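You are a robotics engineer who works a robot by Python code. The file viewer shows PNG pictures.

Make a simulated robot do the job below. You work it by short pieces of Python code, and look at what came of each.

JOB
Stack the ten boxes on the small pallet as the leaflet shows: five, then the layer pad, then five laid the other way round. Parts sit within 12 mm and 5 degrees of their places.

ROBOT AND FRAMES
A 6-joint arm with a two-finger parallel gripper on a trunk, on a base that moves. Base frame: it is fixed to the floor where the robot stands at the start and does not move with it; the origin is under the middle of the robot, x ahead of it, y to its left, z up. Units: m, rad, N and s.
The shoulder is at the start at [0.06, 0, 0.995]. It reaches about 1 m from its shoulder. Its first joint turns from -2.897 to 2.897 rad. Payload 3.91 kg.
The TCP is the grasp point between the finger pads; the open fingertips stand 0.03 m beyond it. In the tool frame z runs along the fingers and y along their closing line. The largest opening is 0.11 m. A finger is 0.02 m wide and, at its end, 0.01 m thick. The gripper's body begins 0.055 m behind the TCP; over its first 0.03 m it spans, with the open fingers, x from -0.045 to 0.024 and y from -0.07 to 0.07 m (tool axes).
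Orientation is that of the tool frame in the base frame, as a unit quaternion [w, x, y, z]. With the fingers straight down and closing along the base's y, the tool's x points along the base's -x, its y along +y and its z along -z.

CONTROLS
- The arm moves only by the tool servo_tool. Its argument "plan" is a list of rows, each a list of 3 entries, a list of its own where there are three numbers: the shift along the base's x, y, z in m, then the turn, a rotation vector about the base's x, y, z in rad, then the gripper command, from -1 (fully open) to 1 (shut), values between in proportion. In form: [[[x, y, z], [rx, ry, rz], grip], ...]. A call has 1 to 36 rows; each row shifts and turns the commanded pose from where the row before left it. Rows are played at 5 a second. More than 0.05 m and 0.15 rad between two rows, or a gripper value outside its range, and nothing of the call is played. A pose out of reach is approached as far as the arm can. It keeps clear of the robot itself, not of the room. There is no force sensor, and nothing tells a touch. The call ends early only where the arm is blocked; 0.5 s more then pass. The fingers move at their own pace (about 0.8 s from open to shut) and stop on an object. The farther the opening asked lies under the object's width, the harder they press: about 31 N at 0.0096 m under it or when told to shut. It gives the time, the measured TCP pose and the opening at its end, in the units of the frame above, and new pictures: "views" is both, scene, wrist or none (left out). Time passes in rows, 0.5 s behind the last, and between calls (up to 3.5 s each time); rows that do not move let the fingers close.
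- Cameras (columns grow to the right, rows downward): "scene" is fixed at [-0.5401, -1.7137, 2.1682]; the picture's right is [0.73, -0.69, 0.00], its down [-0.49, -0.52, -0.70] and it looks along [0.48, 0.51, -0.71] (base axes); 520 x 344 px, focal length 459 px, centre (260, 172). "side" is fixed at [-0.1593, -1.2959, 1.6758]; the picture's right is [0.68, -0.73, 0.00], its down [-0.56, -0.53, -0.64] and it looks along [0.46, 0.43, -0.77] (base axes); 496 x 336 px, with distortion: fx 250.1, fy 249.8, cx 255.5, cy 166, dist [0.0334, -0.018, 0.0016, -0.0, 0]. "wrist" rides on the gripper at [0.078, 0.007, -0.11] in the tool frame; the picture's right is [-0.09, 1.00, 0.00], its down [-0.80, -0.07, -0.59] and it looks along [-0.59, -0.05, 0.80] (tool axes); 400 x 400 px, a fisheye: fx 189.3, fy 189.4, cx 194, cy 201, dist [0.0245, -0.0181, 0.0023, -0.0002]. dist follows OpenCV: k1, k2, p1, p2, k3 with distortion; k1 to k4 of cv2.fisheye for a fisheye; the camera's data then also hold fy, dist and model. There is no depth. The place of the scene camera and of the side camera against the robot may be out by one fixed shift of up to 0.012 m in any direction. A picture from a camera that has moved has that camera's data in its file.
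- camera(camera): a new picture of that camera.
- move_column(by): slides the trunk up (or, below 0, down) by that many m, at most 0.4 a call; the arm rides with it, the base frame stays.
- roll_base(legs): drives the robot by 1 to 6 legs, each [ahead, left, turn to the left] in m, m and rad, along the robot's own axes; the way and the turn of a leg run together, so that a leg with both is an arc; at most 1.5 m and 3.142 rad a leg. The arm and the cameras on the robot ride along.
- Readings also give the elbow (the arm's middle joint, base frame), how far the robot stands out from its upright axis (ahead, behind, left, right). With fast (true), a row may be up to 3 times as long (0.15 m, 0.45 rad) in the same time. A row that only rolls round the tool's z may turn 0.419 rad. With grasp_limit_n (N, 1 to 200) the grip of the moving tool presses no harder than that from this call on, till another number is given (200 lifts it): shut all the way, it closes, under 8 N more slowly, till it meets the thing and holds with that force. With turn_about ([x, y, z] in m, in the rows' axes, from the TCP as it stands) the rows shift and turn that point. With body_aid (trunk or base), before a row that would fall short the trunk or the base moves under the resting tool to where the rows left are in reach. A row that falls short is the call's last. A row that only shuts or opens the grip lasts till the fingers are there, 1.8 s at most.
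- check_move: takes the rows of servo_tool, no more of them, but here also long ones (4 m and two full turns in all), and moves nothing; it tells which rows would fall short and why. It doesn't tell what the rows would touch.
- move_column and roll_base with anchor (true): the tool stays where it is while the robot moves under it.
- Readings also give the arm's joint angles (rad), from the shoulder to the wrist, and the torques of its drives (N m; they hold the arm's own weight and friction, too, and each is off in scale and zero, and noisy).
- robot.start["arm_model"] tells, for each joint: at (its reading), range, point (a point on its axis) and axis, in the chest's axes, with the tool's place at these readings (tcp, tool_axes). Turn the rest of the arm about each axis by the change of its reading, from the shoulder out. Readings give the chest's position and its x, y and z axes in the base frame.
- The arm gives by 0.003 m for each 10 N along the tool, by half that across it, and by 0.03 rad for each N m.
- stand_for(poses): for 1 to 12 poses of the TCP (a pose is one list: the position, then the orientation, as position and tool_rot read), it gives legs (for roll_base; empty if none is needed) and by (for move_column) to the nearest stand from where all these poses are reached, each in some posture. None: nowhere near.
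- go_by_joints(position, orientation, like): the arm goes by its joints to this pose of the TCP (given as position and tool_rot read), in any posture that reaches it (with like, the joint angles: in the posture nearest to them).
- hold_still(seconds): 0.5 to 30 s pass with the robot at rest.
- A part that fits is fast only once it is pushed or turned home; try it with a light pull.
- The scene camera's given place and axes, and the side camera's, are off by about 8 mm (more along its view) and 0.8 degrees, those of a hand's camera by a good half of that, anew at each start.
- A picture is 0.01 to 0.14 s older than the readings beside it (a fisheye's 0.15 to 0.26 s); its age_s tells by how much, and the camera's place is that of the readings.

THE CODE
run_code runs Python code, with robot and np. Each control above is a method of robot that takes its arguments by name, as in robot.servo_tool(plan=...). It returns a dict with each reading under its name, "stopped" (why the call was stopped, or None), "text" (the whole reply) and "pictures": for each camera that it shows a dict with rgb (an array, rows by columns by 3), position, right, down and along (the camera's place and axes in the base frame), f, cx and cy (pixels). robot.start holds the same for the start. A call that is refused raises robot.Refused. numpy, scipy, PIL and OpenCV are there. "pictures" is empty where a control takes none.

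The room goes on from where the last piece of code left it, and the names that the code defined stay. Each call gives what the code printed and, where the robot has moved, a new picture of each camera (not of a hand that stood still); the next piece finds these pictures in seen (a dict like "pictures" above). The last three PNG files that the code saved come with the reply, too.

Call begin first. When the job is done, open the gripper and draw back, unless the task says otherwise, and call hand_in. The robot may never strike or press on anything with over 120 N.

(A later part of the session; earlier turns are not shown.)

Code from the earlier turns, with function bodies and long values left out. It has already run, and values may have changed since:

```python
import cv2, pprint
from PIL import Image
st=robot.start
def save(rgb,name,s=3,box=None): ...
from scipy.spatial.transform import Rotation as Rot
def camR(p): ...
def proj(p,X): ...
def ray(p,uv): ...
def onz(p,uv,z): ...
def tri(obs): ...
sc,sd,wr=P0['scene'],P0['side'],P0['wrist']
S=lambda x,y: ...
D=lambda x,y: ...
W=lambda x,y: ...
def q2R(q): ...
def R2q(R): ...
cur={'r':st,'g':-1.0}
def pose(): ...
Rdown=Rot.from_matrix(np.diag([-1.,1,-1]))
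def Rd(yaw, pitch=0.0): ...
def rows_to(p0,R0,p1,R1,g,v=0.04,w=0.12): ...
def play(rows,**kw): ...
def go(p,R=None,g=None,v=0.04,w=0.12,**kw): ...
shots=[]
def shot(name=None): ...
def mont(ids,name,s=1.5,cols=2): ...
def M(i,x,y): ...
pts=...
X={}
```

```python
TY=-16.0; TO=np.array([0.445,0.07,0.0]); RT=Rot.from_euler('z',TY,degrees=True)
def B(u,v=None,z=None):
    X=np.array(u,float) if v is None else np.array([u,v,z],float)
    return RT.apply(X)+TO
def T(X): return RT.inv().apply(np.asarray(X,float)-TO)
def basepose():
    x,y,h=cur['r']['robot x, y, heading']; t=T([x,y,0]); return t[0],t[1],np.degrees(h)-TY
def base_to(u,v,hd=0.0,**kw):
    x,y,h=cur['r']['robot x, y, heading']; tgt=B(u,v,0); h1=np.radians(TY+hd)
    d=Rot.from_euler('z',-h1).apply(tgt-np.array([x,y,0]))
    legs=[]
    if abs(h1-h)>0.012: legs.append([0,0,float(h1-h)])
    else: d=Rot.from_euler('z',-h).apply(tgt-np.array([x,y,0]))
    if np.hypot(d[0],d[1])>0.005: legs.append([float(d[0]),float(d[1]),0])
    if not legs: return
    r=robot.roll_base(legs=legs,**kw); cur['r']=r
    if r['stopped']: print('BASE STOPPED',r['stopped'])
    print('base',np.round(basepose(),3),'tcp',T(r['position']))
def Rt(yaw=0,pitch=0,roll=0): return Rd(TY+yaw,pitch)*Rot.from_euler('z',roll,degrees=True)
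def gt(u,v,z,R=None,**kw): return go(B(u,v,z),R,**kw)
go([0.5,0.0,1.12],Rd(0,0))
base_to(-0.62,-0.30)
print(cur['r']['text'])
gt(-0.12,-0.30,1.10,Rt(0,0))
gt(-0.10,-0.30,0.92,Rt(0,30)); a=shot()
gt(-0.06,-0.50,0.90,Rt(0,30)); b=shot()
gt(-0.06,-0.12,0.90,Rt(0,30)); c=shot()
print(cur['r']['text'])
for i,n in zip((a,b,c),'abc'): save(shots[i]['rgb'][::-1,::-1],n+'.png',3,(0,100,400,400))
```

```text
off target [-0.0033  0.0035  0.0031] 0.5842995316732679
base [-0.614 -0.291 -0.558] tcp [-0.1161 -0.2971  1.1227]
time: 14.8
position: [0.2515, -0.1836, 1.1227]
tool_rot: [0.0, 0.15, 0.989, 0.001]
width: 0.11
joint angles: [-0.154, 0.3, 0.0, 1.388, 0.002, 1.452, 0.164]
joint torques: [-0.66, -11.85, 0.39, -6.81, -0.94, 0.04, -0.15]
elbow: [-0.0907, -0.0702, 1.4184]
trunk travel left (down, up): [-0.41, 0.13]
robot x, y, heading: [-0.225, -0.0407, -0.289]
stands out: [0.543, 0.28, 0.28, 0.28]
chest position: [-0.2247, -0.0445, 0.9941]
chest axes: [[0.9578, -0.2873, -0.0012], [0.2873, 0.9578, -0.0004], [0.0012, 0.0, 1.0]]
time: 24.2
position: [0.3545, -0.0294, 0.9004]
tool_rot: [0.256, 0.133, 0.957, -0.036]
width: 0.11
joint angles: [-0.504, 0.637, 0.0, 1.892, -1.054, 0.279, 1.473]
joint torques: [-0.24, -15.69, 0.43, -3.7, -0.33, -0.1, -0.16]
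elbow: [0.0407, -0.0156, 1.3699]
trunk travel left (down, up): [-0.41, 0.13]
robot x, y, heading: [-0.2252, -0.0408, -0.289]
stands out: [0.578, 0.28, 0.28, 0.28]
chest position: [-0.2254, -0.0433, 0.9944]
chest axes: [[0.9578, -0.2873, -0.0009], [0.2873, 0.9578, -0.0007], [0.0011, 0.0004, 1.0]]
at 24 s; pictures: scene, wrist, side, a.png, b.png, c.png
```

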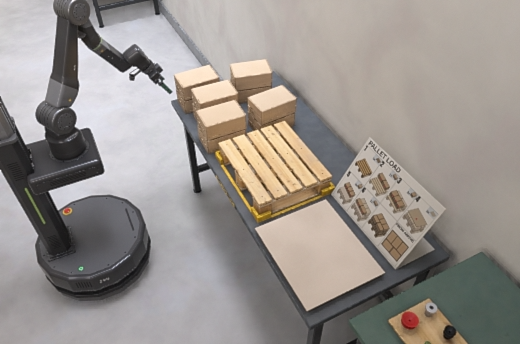

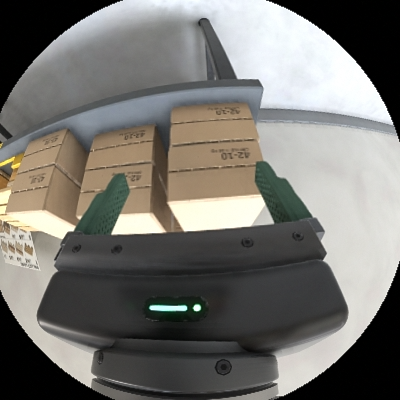

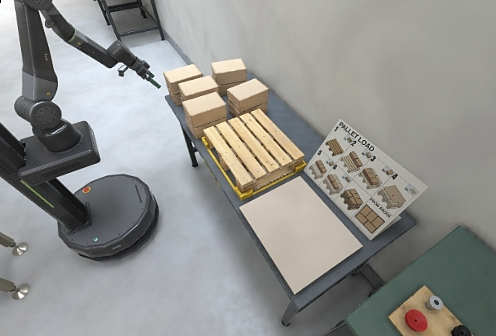

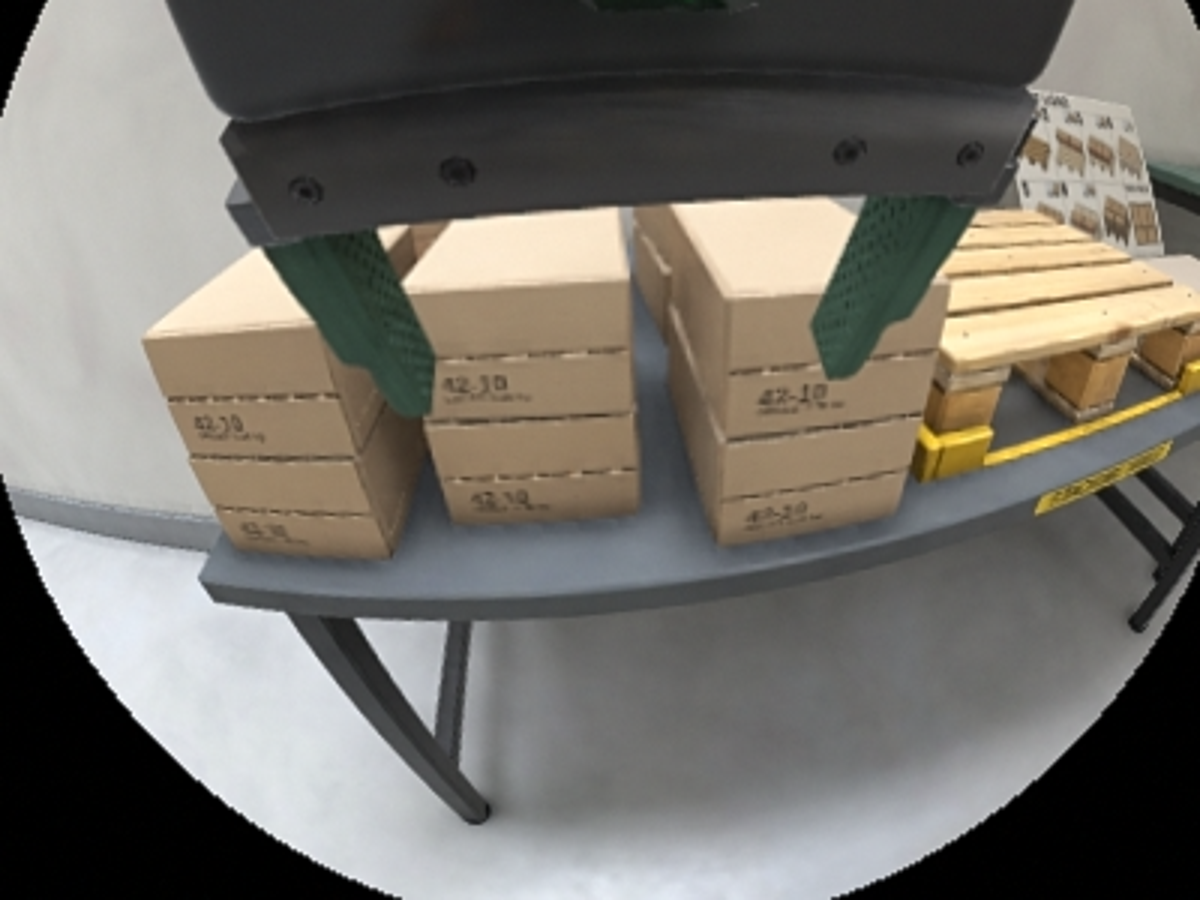

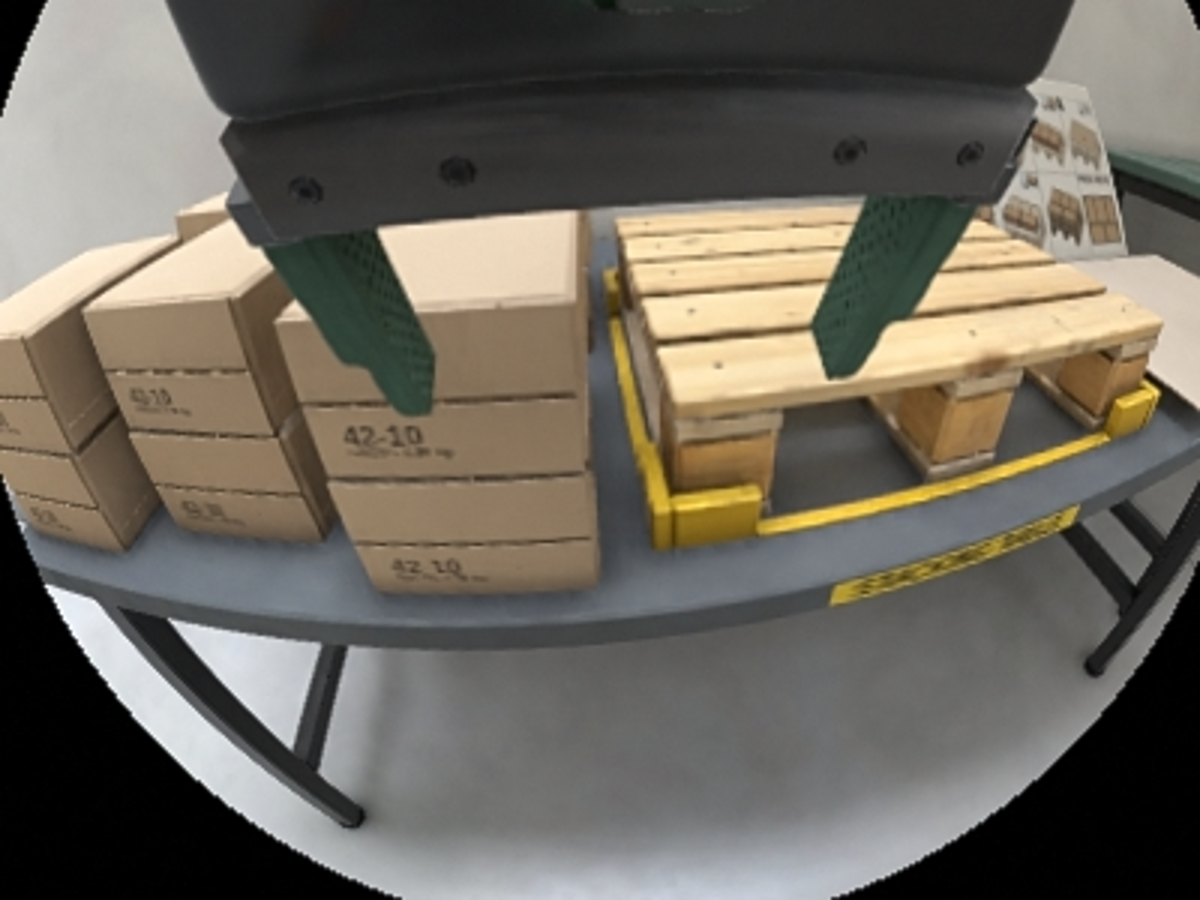

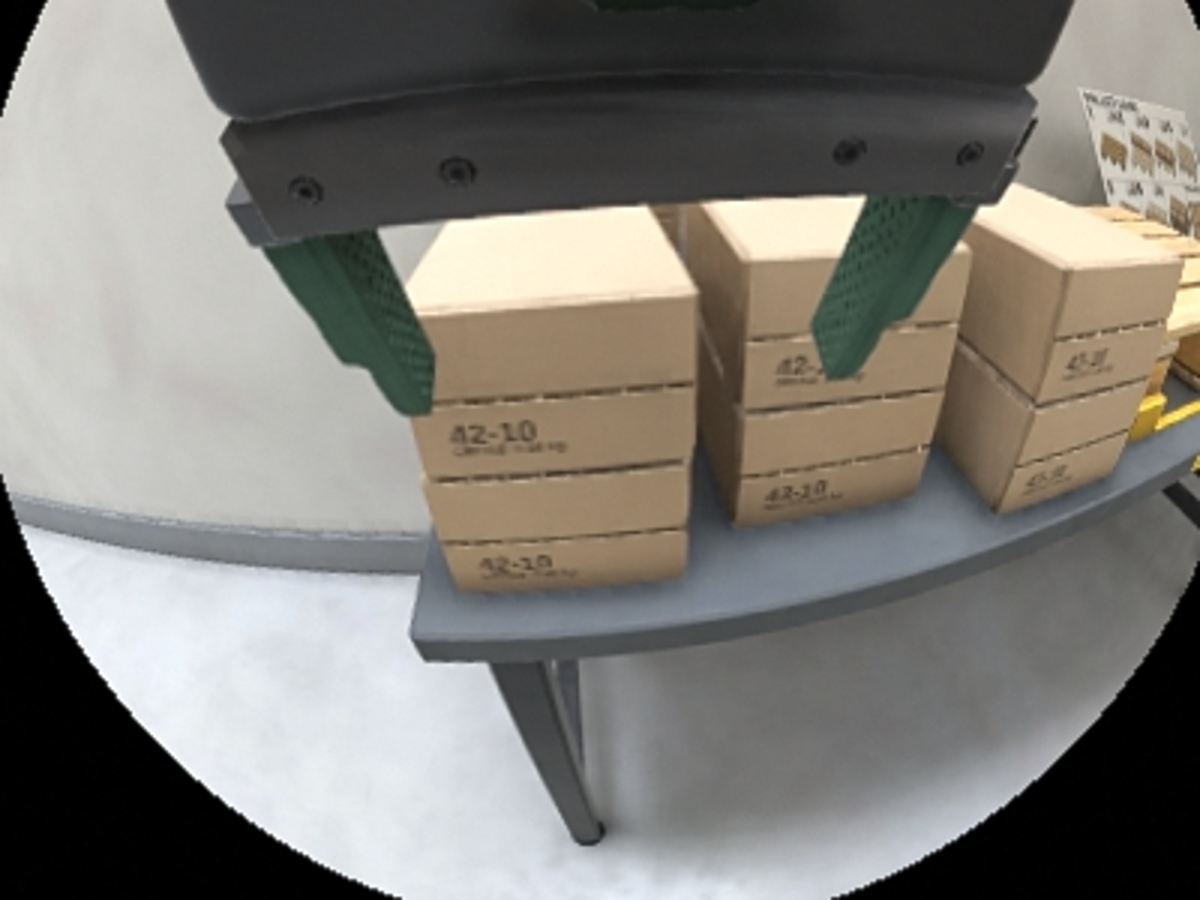

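```python
gt(-0.10,-0.30,0.95,Rt(0,30))
base_to(-0.62,-0.85)
gt(-0.10,-0.75,0.92,Rt(0,30)); shot()
gt(-0.07,-0.72,0.70,Rt(0,25)); a=shot()
gt(-0.10,-1.0,0.74,Rt(0,30)); b=shot()
gt(-0.10,-1.20,0.72,Rt(0,30)); c=shot()
print(cur['r']['text'],a,b,c)
for i,n in zip((a,b,c),'abc'): save(shots[i]['rgb'][::-1,::-1],n+'.png',3,(0,100,400,400))
```

```text
base [-0.622 -0.857 -0.501] tcp [-0.1086 -0.8608  0.9496]
off target [ 0.0977  0.2342 -0.0348] 4.684216278341878
off target [ 0.1501  0.4153 -0.0135] 4.637528054142075
time: 35.8
position: [0.1681, -0.6407, 0.7064]
tool_rot: [0.217, 0.136, 0.966, -0.037]
width: 0.11
joint angles: [-0.098, 1.059, 0.0, 1.834, -2.88, 0.201, 2.964]
joint torques: [-0.38, -19.63, 0.62, 0.05, 0.47, 0.32, -0.18]
elbow: [0.0143, -0.6648, 1.2472]
trunk travel left (down, up): [-0.41, 0.13]
robot x, y, heading: [-0.3889, -0.582, -0.288]
stands out: [0.57, 0.28, 0.28, 0.28]
chest position: [-0.386, -0.5822, 0.9947]
chest axes: [[0.9584, -0.2853, -0.0014], [0.2853, 0.9584, -0.0002], [0.0014, -0.0002, 1.0]] 8 9 10
at 36 s; pictures: scene, wrist, side, a.png, b.png, c.png
```

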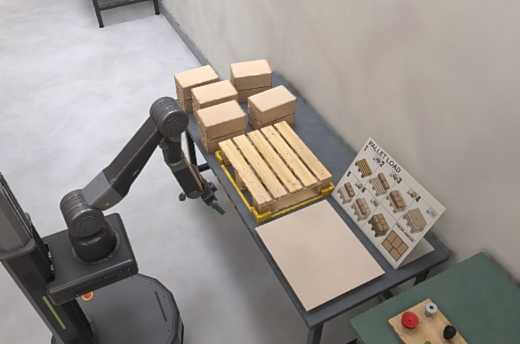

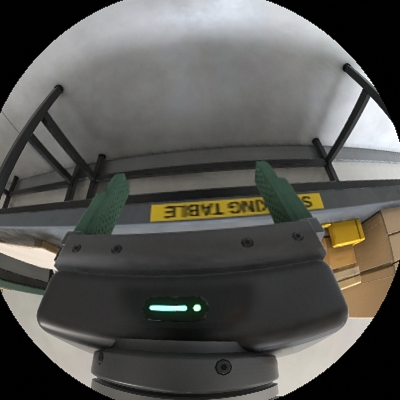

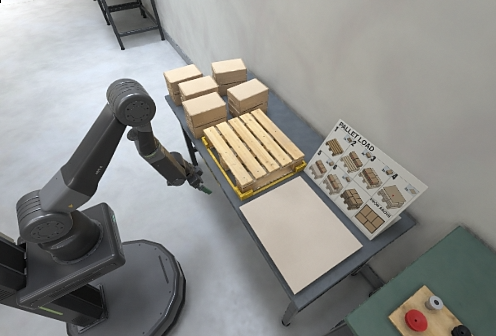

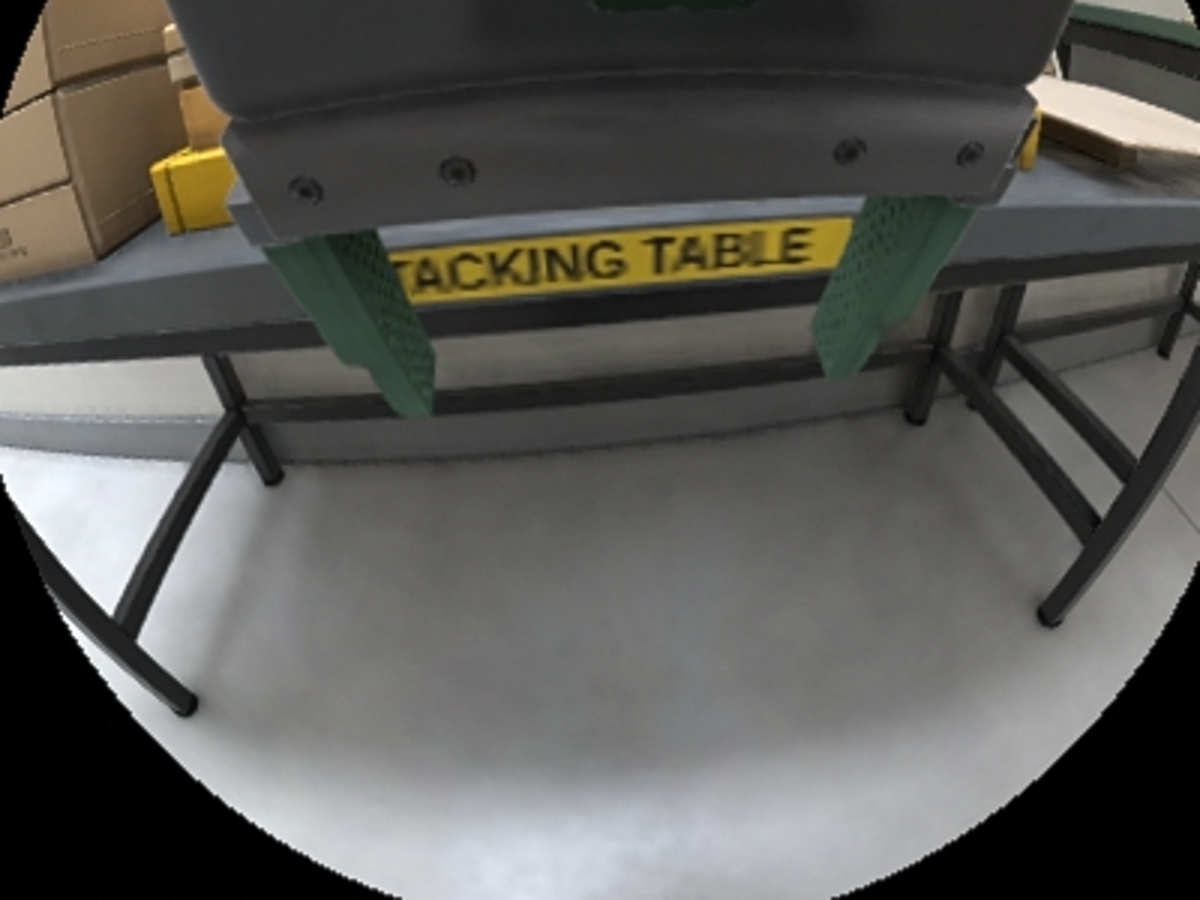

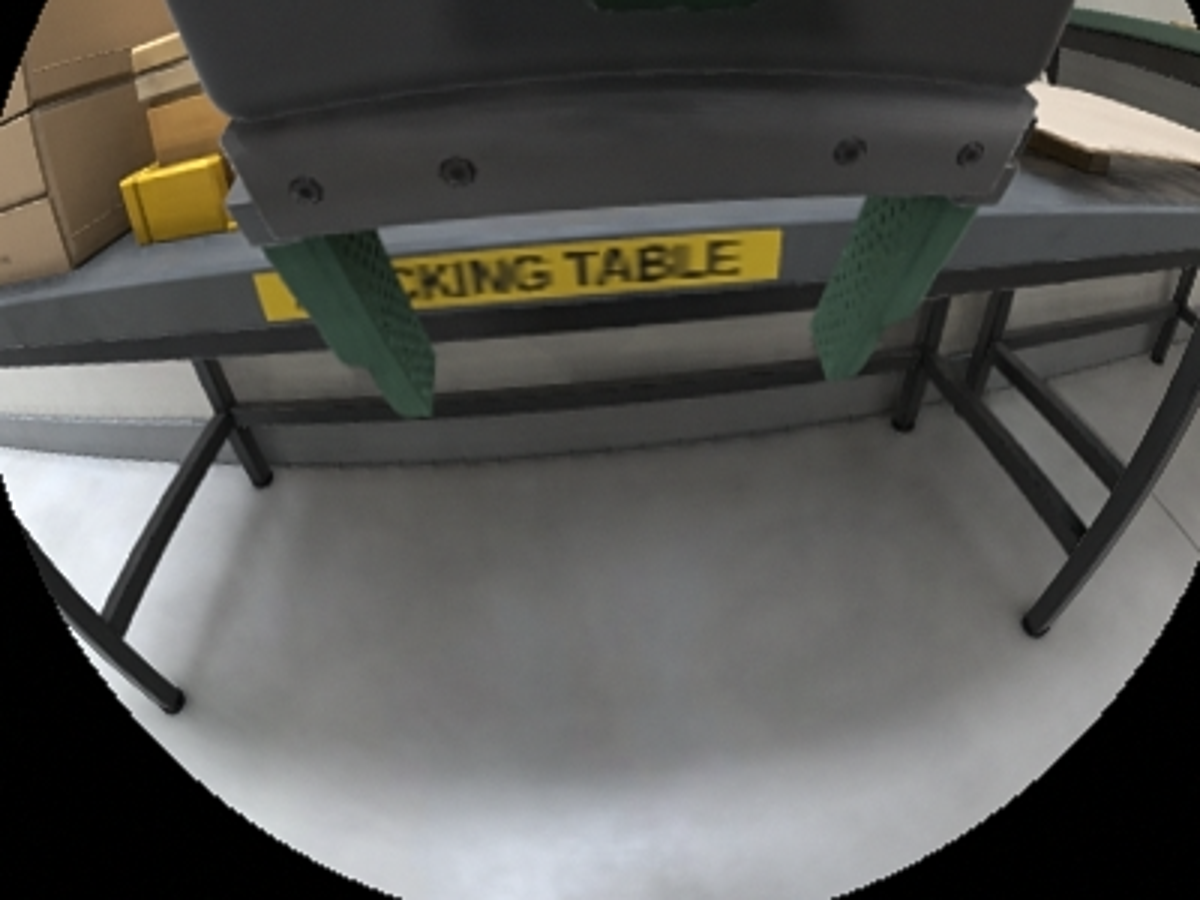

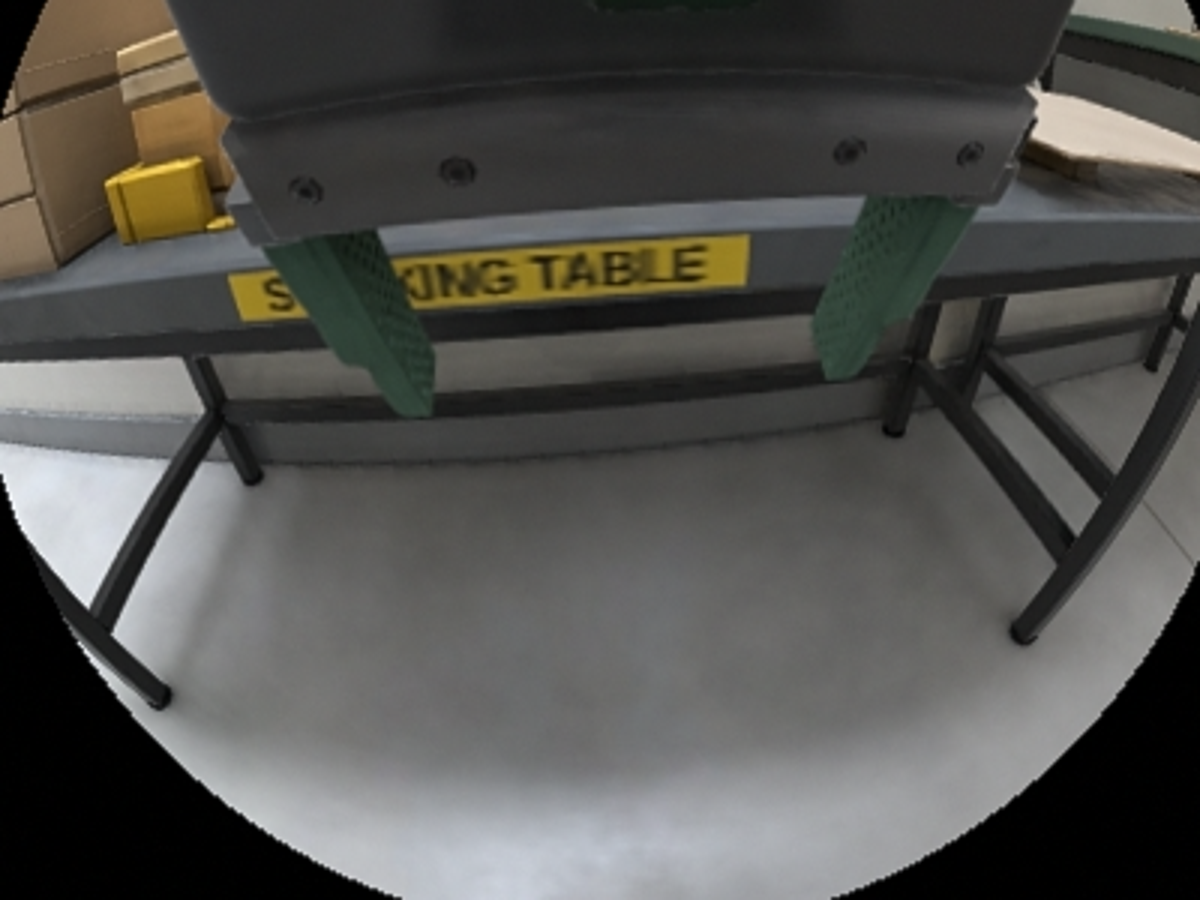

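```python
AM=st['arm_model']; JI=[0,1,3,4,5,6]
A_at=np.array(AM['at']);A_pt=np.array(AM['point']);A_ax=np.array(AM['axis']);A_rg=np.array(AM['range'])
for j in JI: A_ax[j]/=np.linalg.norm(A_ax[j])
A_R0=Rot.from_matrix(np.array(AM['tool_axes']).T).as_matrix();A_p0=np.array(AM['tcp'])
def chest(r=None):
    r=r or cur['r']; return np.array(r['chest position']),Rot.from_matrix(np.array(r['chest axes']).T).as_matrix()
def chest_at(u,v,z,hd=0): return B(u,v,z),Rot.from_euler('z',TY+hd,degrees=True).as_matrix()
def rodr(a,t):
    K=np.array([[0,-a[2],a[1]],[a[2],0,-a[0]],[-a[1],a[0],0]]); return np.eye(3)+np.sin(t)*K+(1-np.cos(t))*K@K
def fk(q,ch):
    R=ch[1].copy(); t=ch[0].copy(); axs=[];pts=[]
    for j in JI:
        axs.append(R@A_ax[j]); pts.append(R@A_pt[j]+t)
        Rj=rodr(A_ax[j],q[j]-A_at[j]); t=t+R@(A_pt[j]-Rj@A_pt[j]); R=R@Rj
    p=R@A_p0+t; return p,R@A_R0,np.array(axs),np.array(pts)
def ik(p,Rm,q0,ch,it=60):
    q=np.array(q0,float)
    for _ in range(it):
        pp,RR,ax,pt=fk(q,ch); e=np.r_[p-pp,0.3*Rot.from_matrix(Rm@RR.T).as_rotvec()]
        if np.linalg.norm(e)<1e-5: break
        J=np.vstack([np.cross(ax,pp-pt).T,0.3*ax.T]); dq=J.T@np.linalg.solve(J@J.T+1e-5*np.eye(6),e)
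        m=np.abs(dq).max(); q[JI]+=dq*min(1,0.3/m)
    return q,np.linalg.norm(e)
def margin(q): return min(min(q[j]-A_rg[j][0],A_rg[j][1]-q[j]) for j in JI)
def simpath(wps,q0=None,ch=None,start=None):
    ch=ch or chest(); q=np.array(cur['r']['joint angles'] if q0 is None else q0,float)
    if start is None:
        pp,RR,_,_=fk(q,ch); p0,R0=pp,Rot.from_matrix(RR)
    else: p0,R0=start
    out=[]
    for p1,R1 in wps:
        rv=(R1*R0.inv()).as_rotvec(); n=int(max(1,np.ceil(np.linalg.norm(p1-p0)/0.02),np.ceil(np.linalg.norm(rv)/0.06)))
        mm=9;ee=0;s5=9;st_=0
        for k in range(1,n+1):
            qn,e=ik(p0+(p1-p0)*k/n,(Rot.from_rotvec(rv*k/n)*R0).as_matrix(),q,ch); st_=max(st_,np.abs(qn-q).max()); q=qn
            mm=min(mm,margin(q));ee=max(ee,e);s5=min(s5,abs(q[5]))
        out.append(dict(q=q.copy(),margin=mm,err=ee,s5=s5,step=st_)); p0,R0=p1,R1
    return out
def allik(p,R,ch=None):
    ch=ch or chest(); sols=[]
    loc=ch[1].T@(p-ch[0]); a=-np.arctan2(loc[1],loc[0]-0.06)
    for q4 in(-2.5,-1.2,0,1.2,2.5):
      for q5 in(-1,1):
        for q6 in (-2,0,2):
            q,e=ik(p,R.as_matrix(),[a,0.7,0,1.4,q4,q5,q6],ch,40)
            q=(q+np.pi)%(2*np.pi)-np.pi
            if e<1e-3 and margin(q)>0 and not any(np.abs(q-s).max()<0.05 for s in sols): sols.append(q)
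    return sols
p,R,_,_=fk(cur['r']['joint angles'],chest()); print(p,pose()[0],np.degrees((Rot.from_matrix(R)*pose()[1].inv()).magnitude()))
print(allik(B(-0.10,-0.85,0.95),Rt(0,0)))
class Short(Exception): pass
def go(p,R=None,g=None,v=0.04,w=0.12,check=True,tol=0.012,**kw):
    p0,R0=pose(); p=np.asarray(p,float)
    if R is None: R=R0
    if check:
        s=simpath([(p,R)])[0]
        if s['err']>2e-3 or (s['margin']<0.02 and s['margin']<margin(cur['r']['joint angles'])-0.005) or s['step']>0.5: raise Short('path bad %s'%s)
    if g is not None: cur['g']=g
    r=play(rows_to(p0,R0,p,R,cur['g'],v,w),**kw)
    p1,R1=pose(); e=np.linalg.norm(p1-p); er=np.degrees((R1*R.inv()).magnitude())
    if e>0.004 or er>1.2: print('off target',RT.inv().apply(p1-p),round(er,2))
    if r['stopped'] or e>tol or er>3: raise Short(r['text'])
    return r
def gj(p,R,like):
    r=robot.go_by_joints(position=list(map(float,p)),orientation=list(map(float,R2q(R))),like=list(map(float,like))); cur['r']=r
    if r['stopped']: raise Short(r['text'])
    print('gj',T(r['position']),r['joint angles'])
print(simpath([(B(-0.15,-0.78,0.75),Rt(0,15)),(B(-0.15,-0.76,0.95),Rt(0,0))]))
```

```text
[ 0.1661 -0.642   0.7067] [ 0.1681 -0.6407  0.7064] 0.1536547283743716
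[array([-0.1671,  0.5382,  0.    ,  1.5956, -0.0001,  1.0073,  0.157 ])]
[{'q': array([-0.0555,  0.8892,  0.    ,  2.0202, -2.7656,  0.0321,  2.8096]), 'margin': np.float64(-0.0190091925538165), 'err': np.float64(3.5859245100498017e-06), 's5': np.float64(0.032139683588428475), 'step': np.float64(0.0774866799061864)}, {'q': array([-0.3975,  0.4662,  0.    ,  1.7107, -0.0002,  0.9642,  0.3875]), 'margin': np.float64(0.5713465810130542), 'err': np.float64(6.255099365491761e-06), 's5': np.float64(0.03228901106421583), 'step': np.float64(1.6591030248340093)}]
at 36 s; pictures: none, as the robot has not moved
```

```python
gt(-0.08,-0.70,0.71,Rt(0,25)); gt(-0.10,-0.72,0.95,Rt(0,20))
print(cur['r']['joint angles'])
gt(-0.10,-0.85,1.0,Rt(0,0))
base_to(-0.42,-0.85)
ids=[]
for (u,v,z,R) in [(0.20,-0.72,1.0,Rt(0,-15)),(0.26,-0.62,0.95,Rt(20,-10)),(0.16,-0.9,0.95,Rt(-20,0)),(0.20,-1.15,1.0,Rt(0,-10))]:
    gt(u,v,z,R); ids.append(shot())
print(ids,cur['r']['joint angles']); mont(ids,'a.png')
```

```text
[-0.49, 0.48, 0.0, 1.801, -0.298, 0.567, 0.712]
off target [ 0.0005 -0.0015  0.0037] 0.43
base [-0.417 -0.849 -0.616] tcp [ 0.1006 -0.8435  1.0039]
off target [-0.0026  0.0017 -0.0026] 0.29
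[11, 12, 13, 14] [0.356, 0.918, 0.0, 0.782, -0.061, 1.609, -0.36]
at 53 s; pictures: scene, wrist, side, a.png
```

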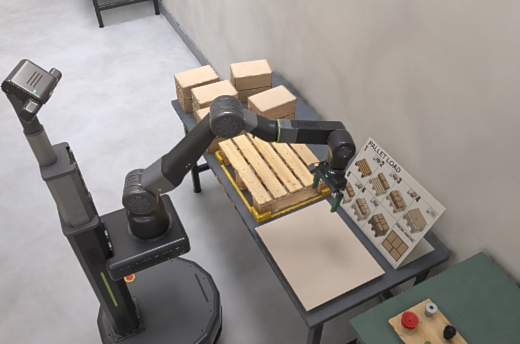

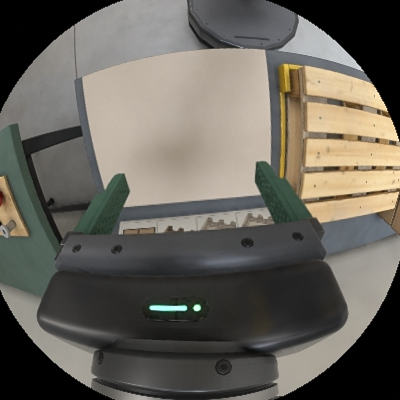

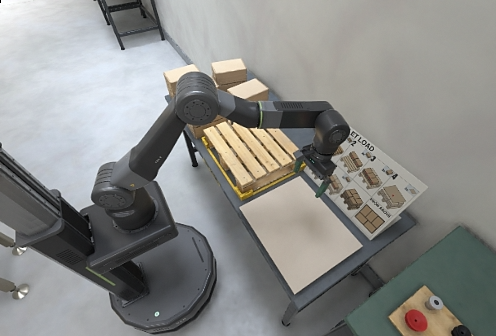

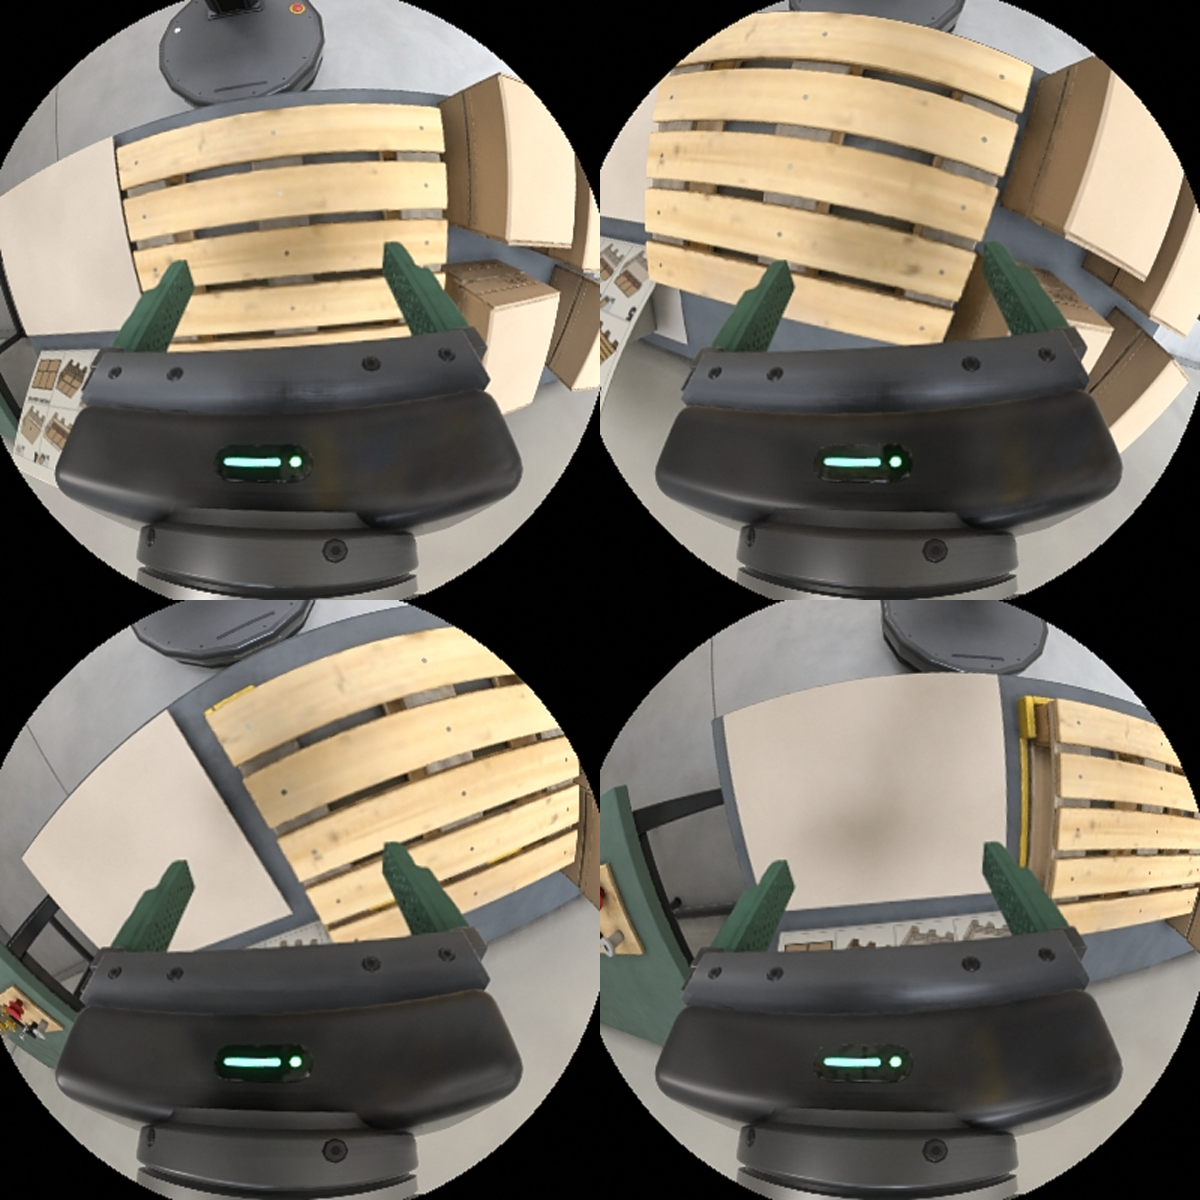

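```python
print(T(onz(sc,[S(983,917)[1],S(724,615)[1],S(1140,838)[1]],0.71)))
gt(0.22,-1.15,1.0,Rt(0,35)); a=shot()
gt(0.25,-1.05,0.95,Rt(0,35)); b=shot()
print(cur['r']['joint angles'])
for i,n in zip((a,b),'ab'): save(shots[i]['rgb'][::-1,::-1],n+'.png',3,(0,100,400,400))
```

```text
[[ 0.4171 -1.3853  0.71  ]
 [ 0.4117 -0.9625  0.71  ]
 [ 0.6068 -1.3843  0.71  ]]
[0.26, 0.716, 0.0, 1.349, 0.326, 0.504, -0.513]
at 57 s; pictures: scene, wrist, side, a.png, b.png
```

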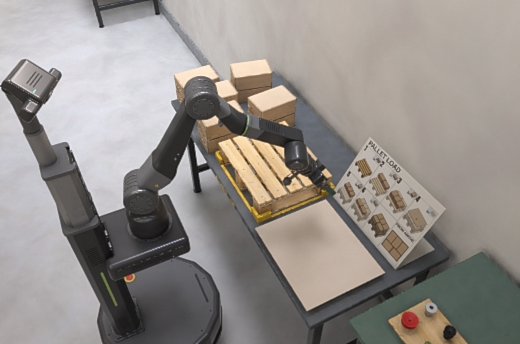

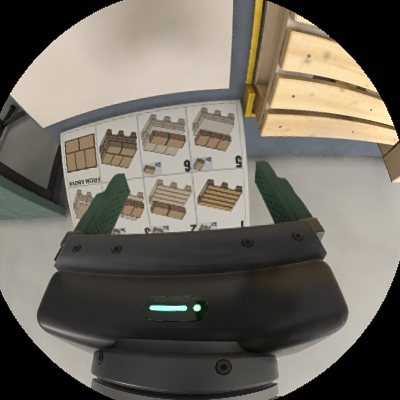

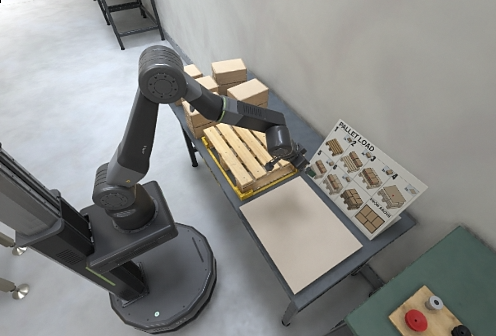

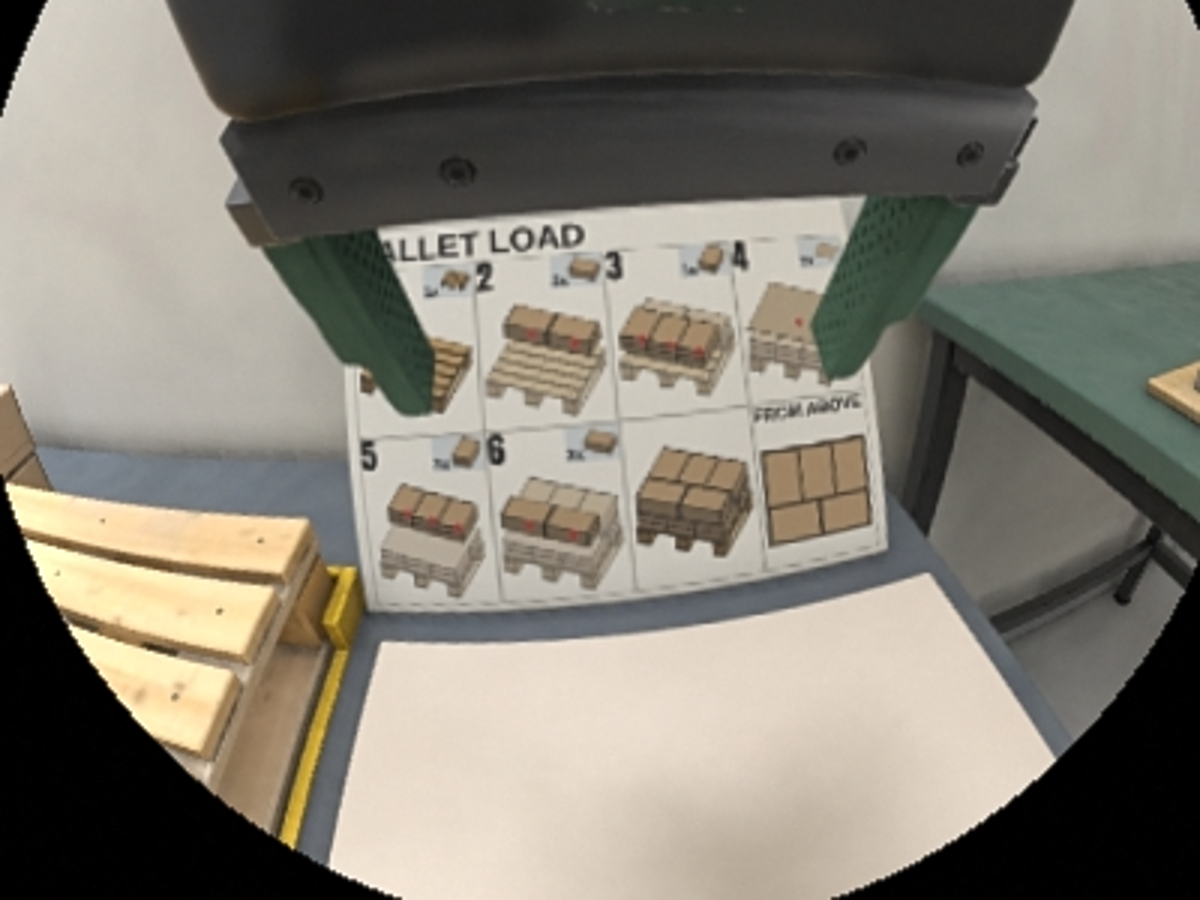

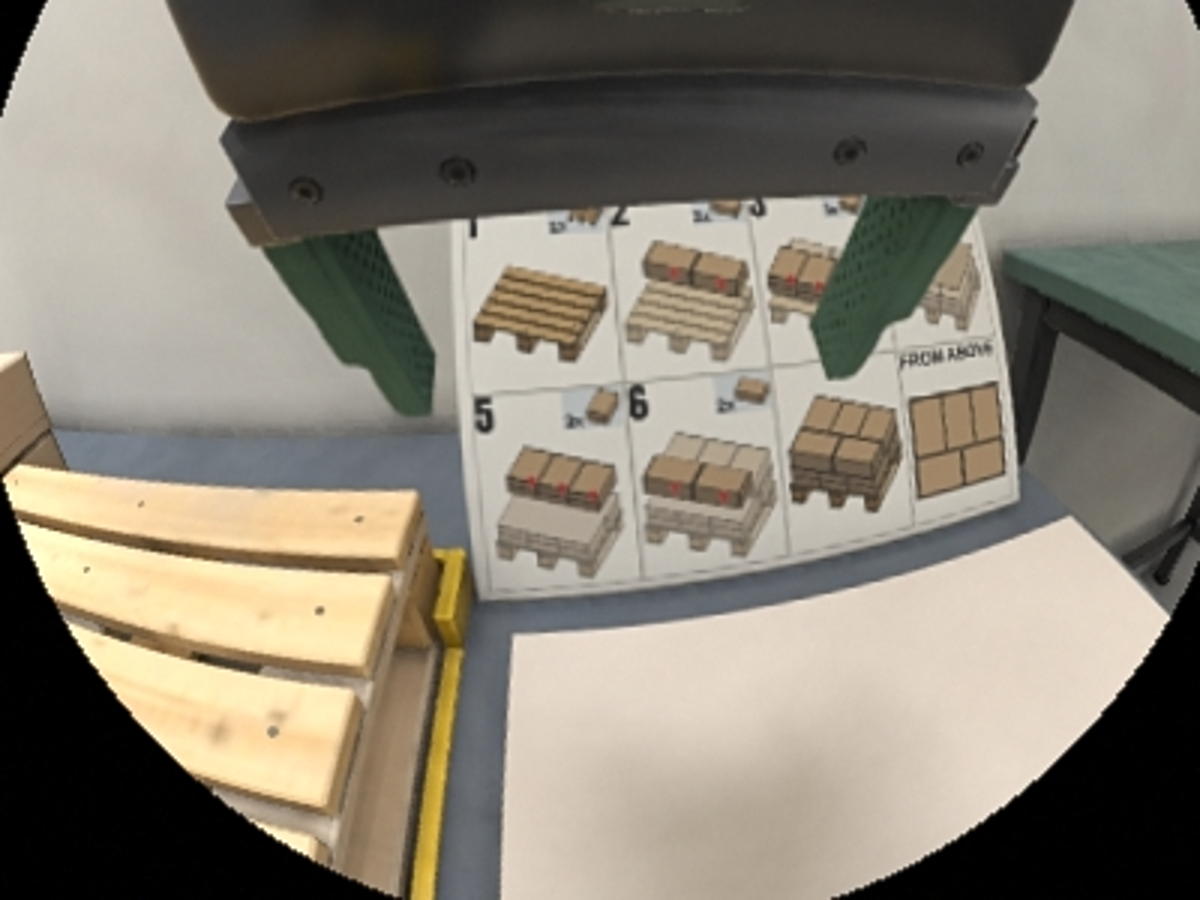

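```python
gt(0.30,-1.28,0.92,Rt(0,35)); gt(0.37,-1.30,0.84,Rt(0,35)); a=shot()
gt(0.38,-1.28,0.97,Rt(0,35)); b=shot()
gt(0.39,-1.10,0.92,Rt(0,35)); c=shot()
gt(0.25,-1.10,1.0,Rt(0,20))
def rect(p,o,ex,ey,w,h,res=0.001):
    # view of the plane o+a*ex+b*ey (table frame), a in 0..w, b in 0..h
    aa,bb=np.meshgrid((np.arange(int(round(w/res)))+.5)*res,(np.arange(int(round(h/res)))+.5)*res)
    X=np.asarray(o)+aa[...,None]*np.asarray(ex)+bb[...,None]*np.asarray(ey)
    uv=proj(p,B(X.reshape(-1,3))).reshape(*aa.shape,2).astype(np.float32)
    return cv2.remap(np.asarray(p['rgb']).astype(np.uint8),uv[...,0],uv[...,1],cv2.INTER_CUBIC)
for i,n in zip((a,b,c),'abc'): save(shots[i]['rgb'][::-1,::-1],n+'.png',4,(60,150,340,360))
print(a,b,c)
```

```text
17 18 19
at 67 s; pictures: scene, wrist, side, a.png, b.png, c.png
```

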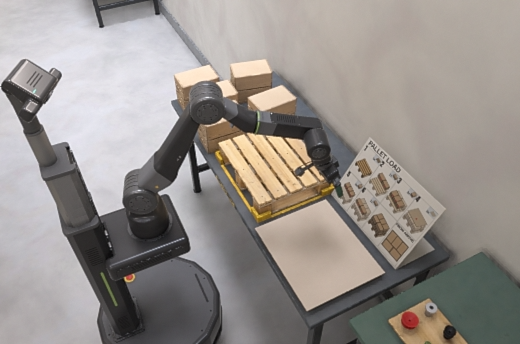

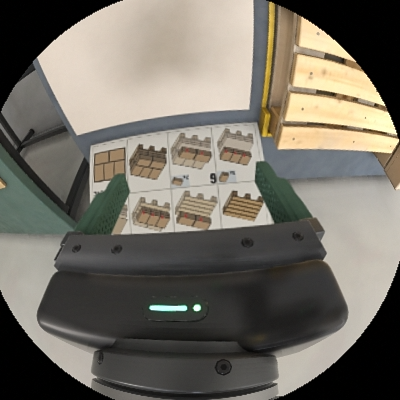

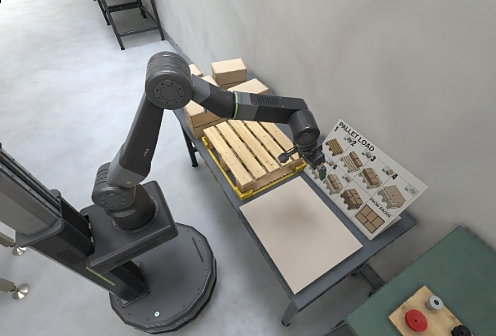

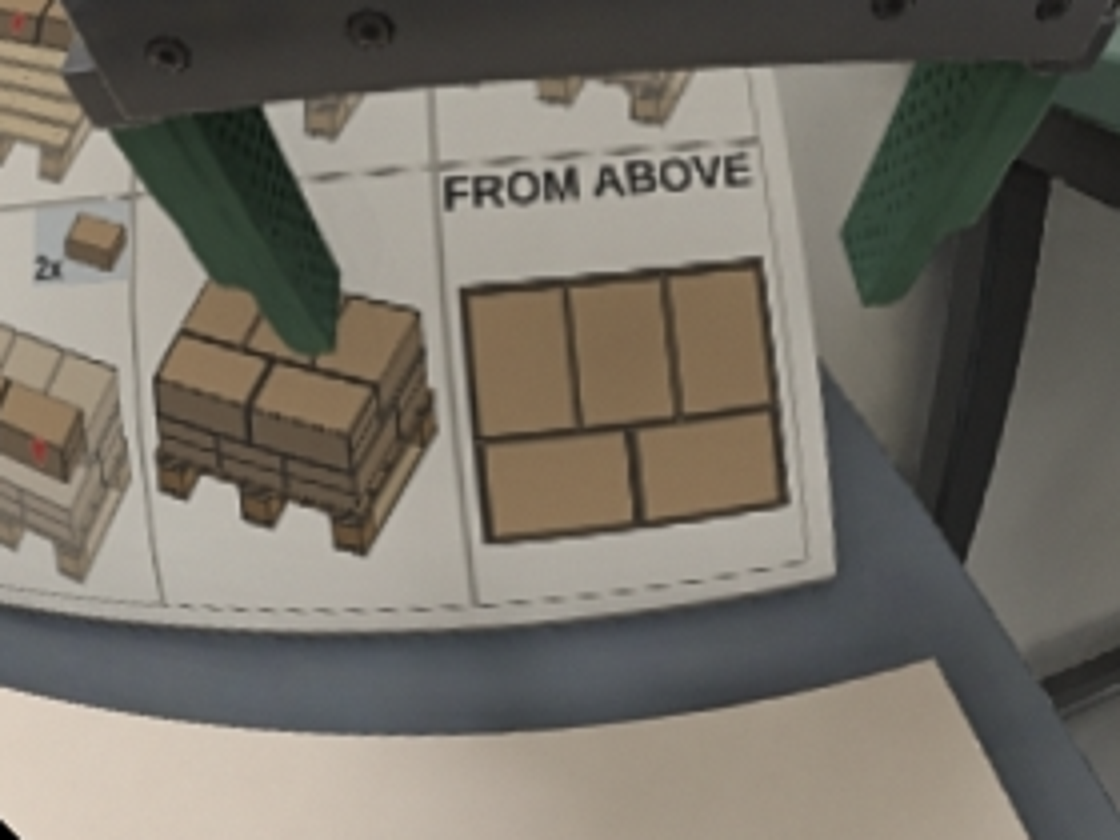

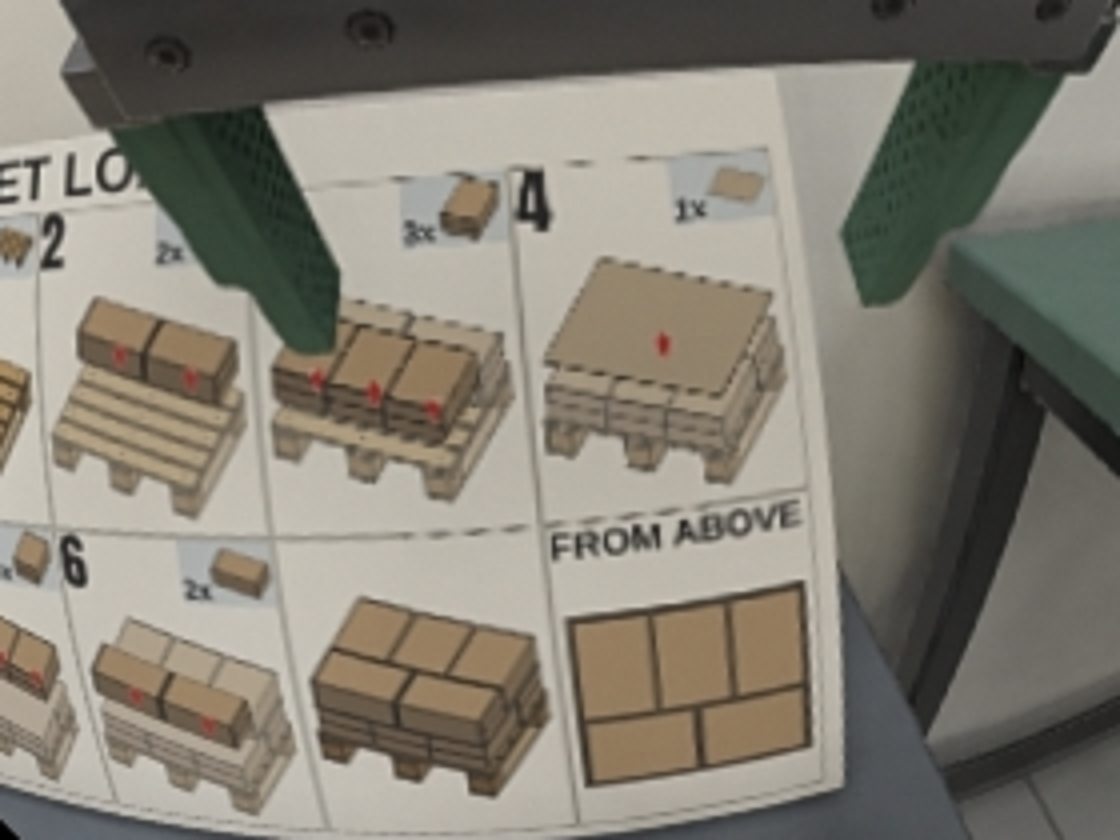

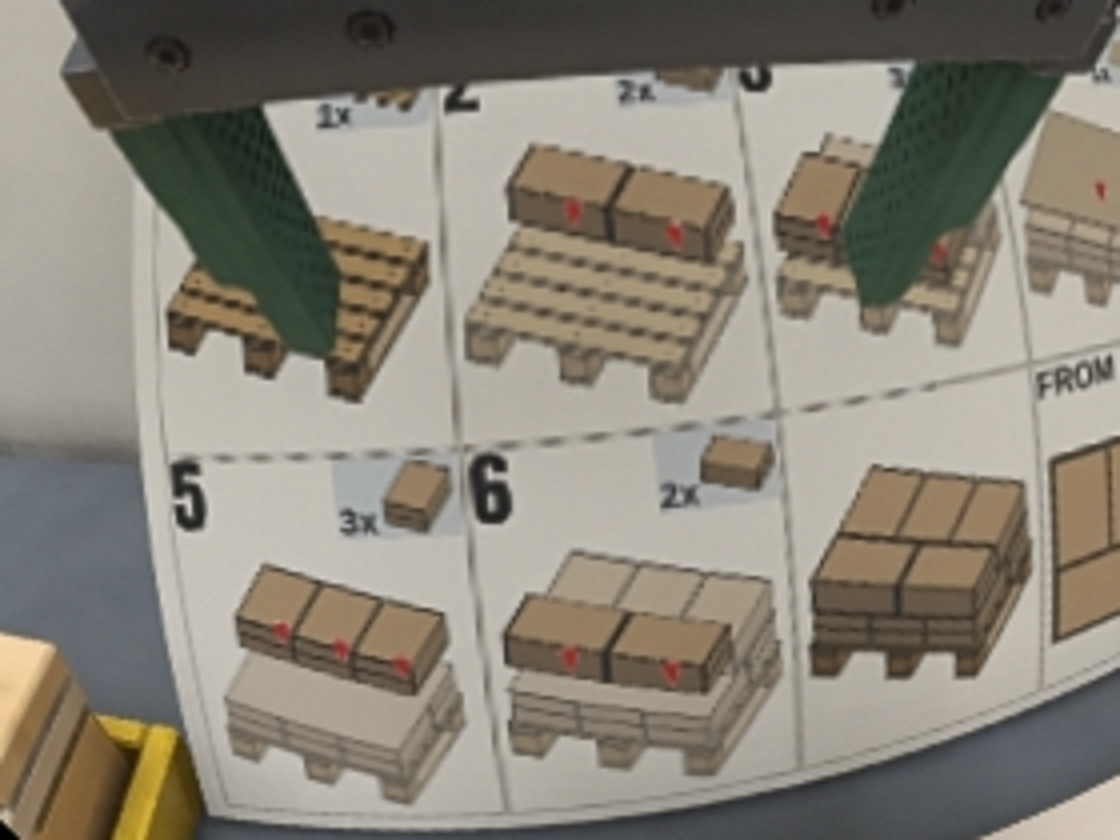

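```python
cal=[11,12,13]
for (u,v,z,R) in [(0.22,-0.74,0.93,Rt(0,0)),(0.2,-0.66,0.95,Rt(85,0)),(0.25,-0.74,1.0,Rt(45,-10)),(0.30,-0.76,0.88,Rt(0,-5)),(0.2,-0.80,0.95,Rt(-45,0)),(0.2,-0.82,0.95,Rt(-85,0)),(0.2,-0.74,1.05,Rt(-85,-10)),(0.10,-0.74,0.95,Rt(0,20)),(0.25,-0.74,1.08,Rt(0,-5))]:
    gt(u,v,z,R); cal.append(shot())
print(cal); mont(cal[3:],'a.png',1.0,3)
```

```text
[11, 12, 13, 20, 21, 22, 23, 24, 25, 26, 27, 28]
at 90 s; pictures: scene, wrist, side, a.png
```

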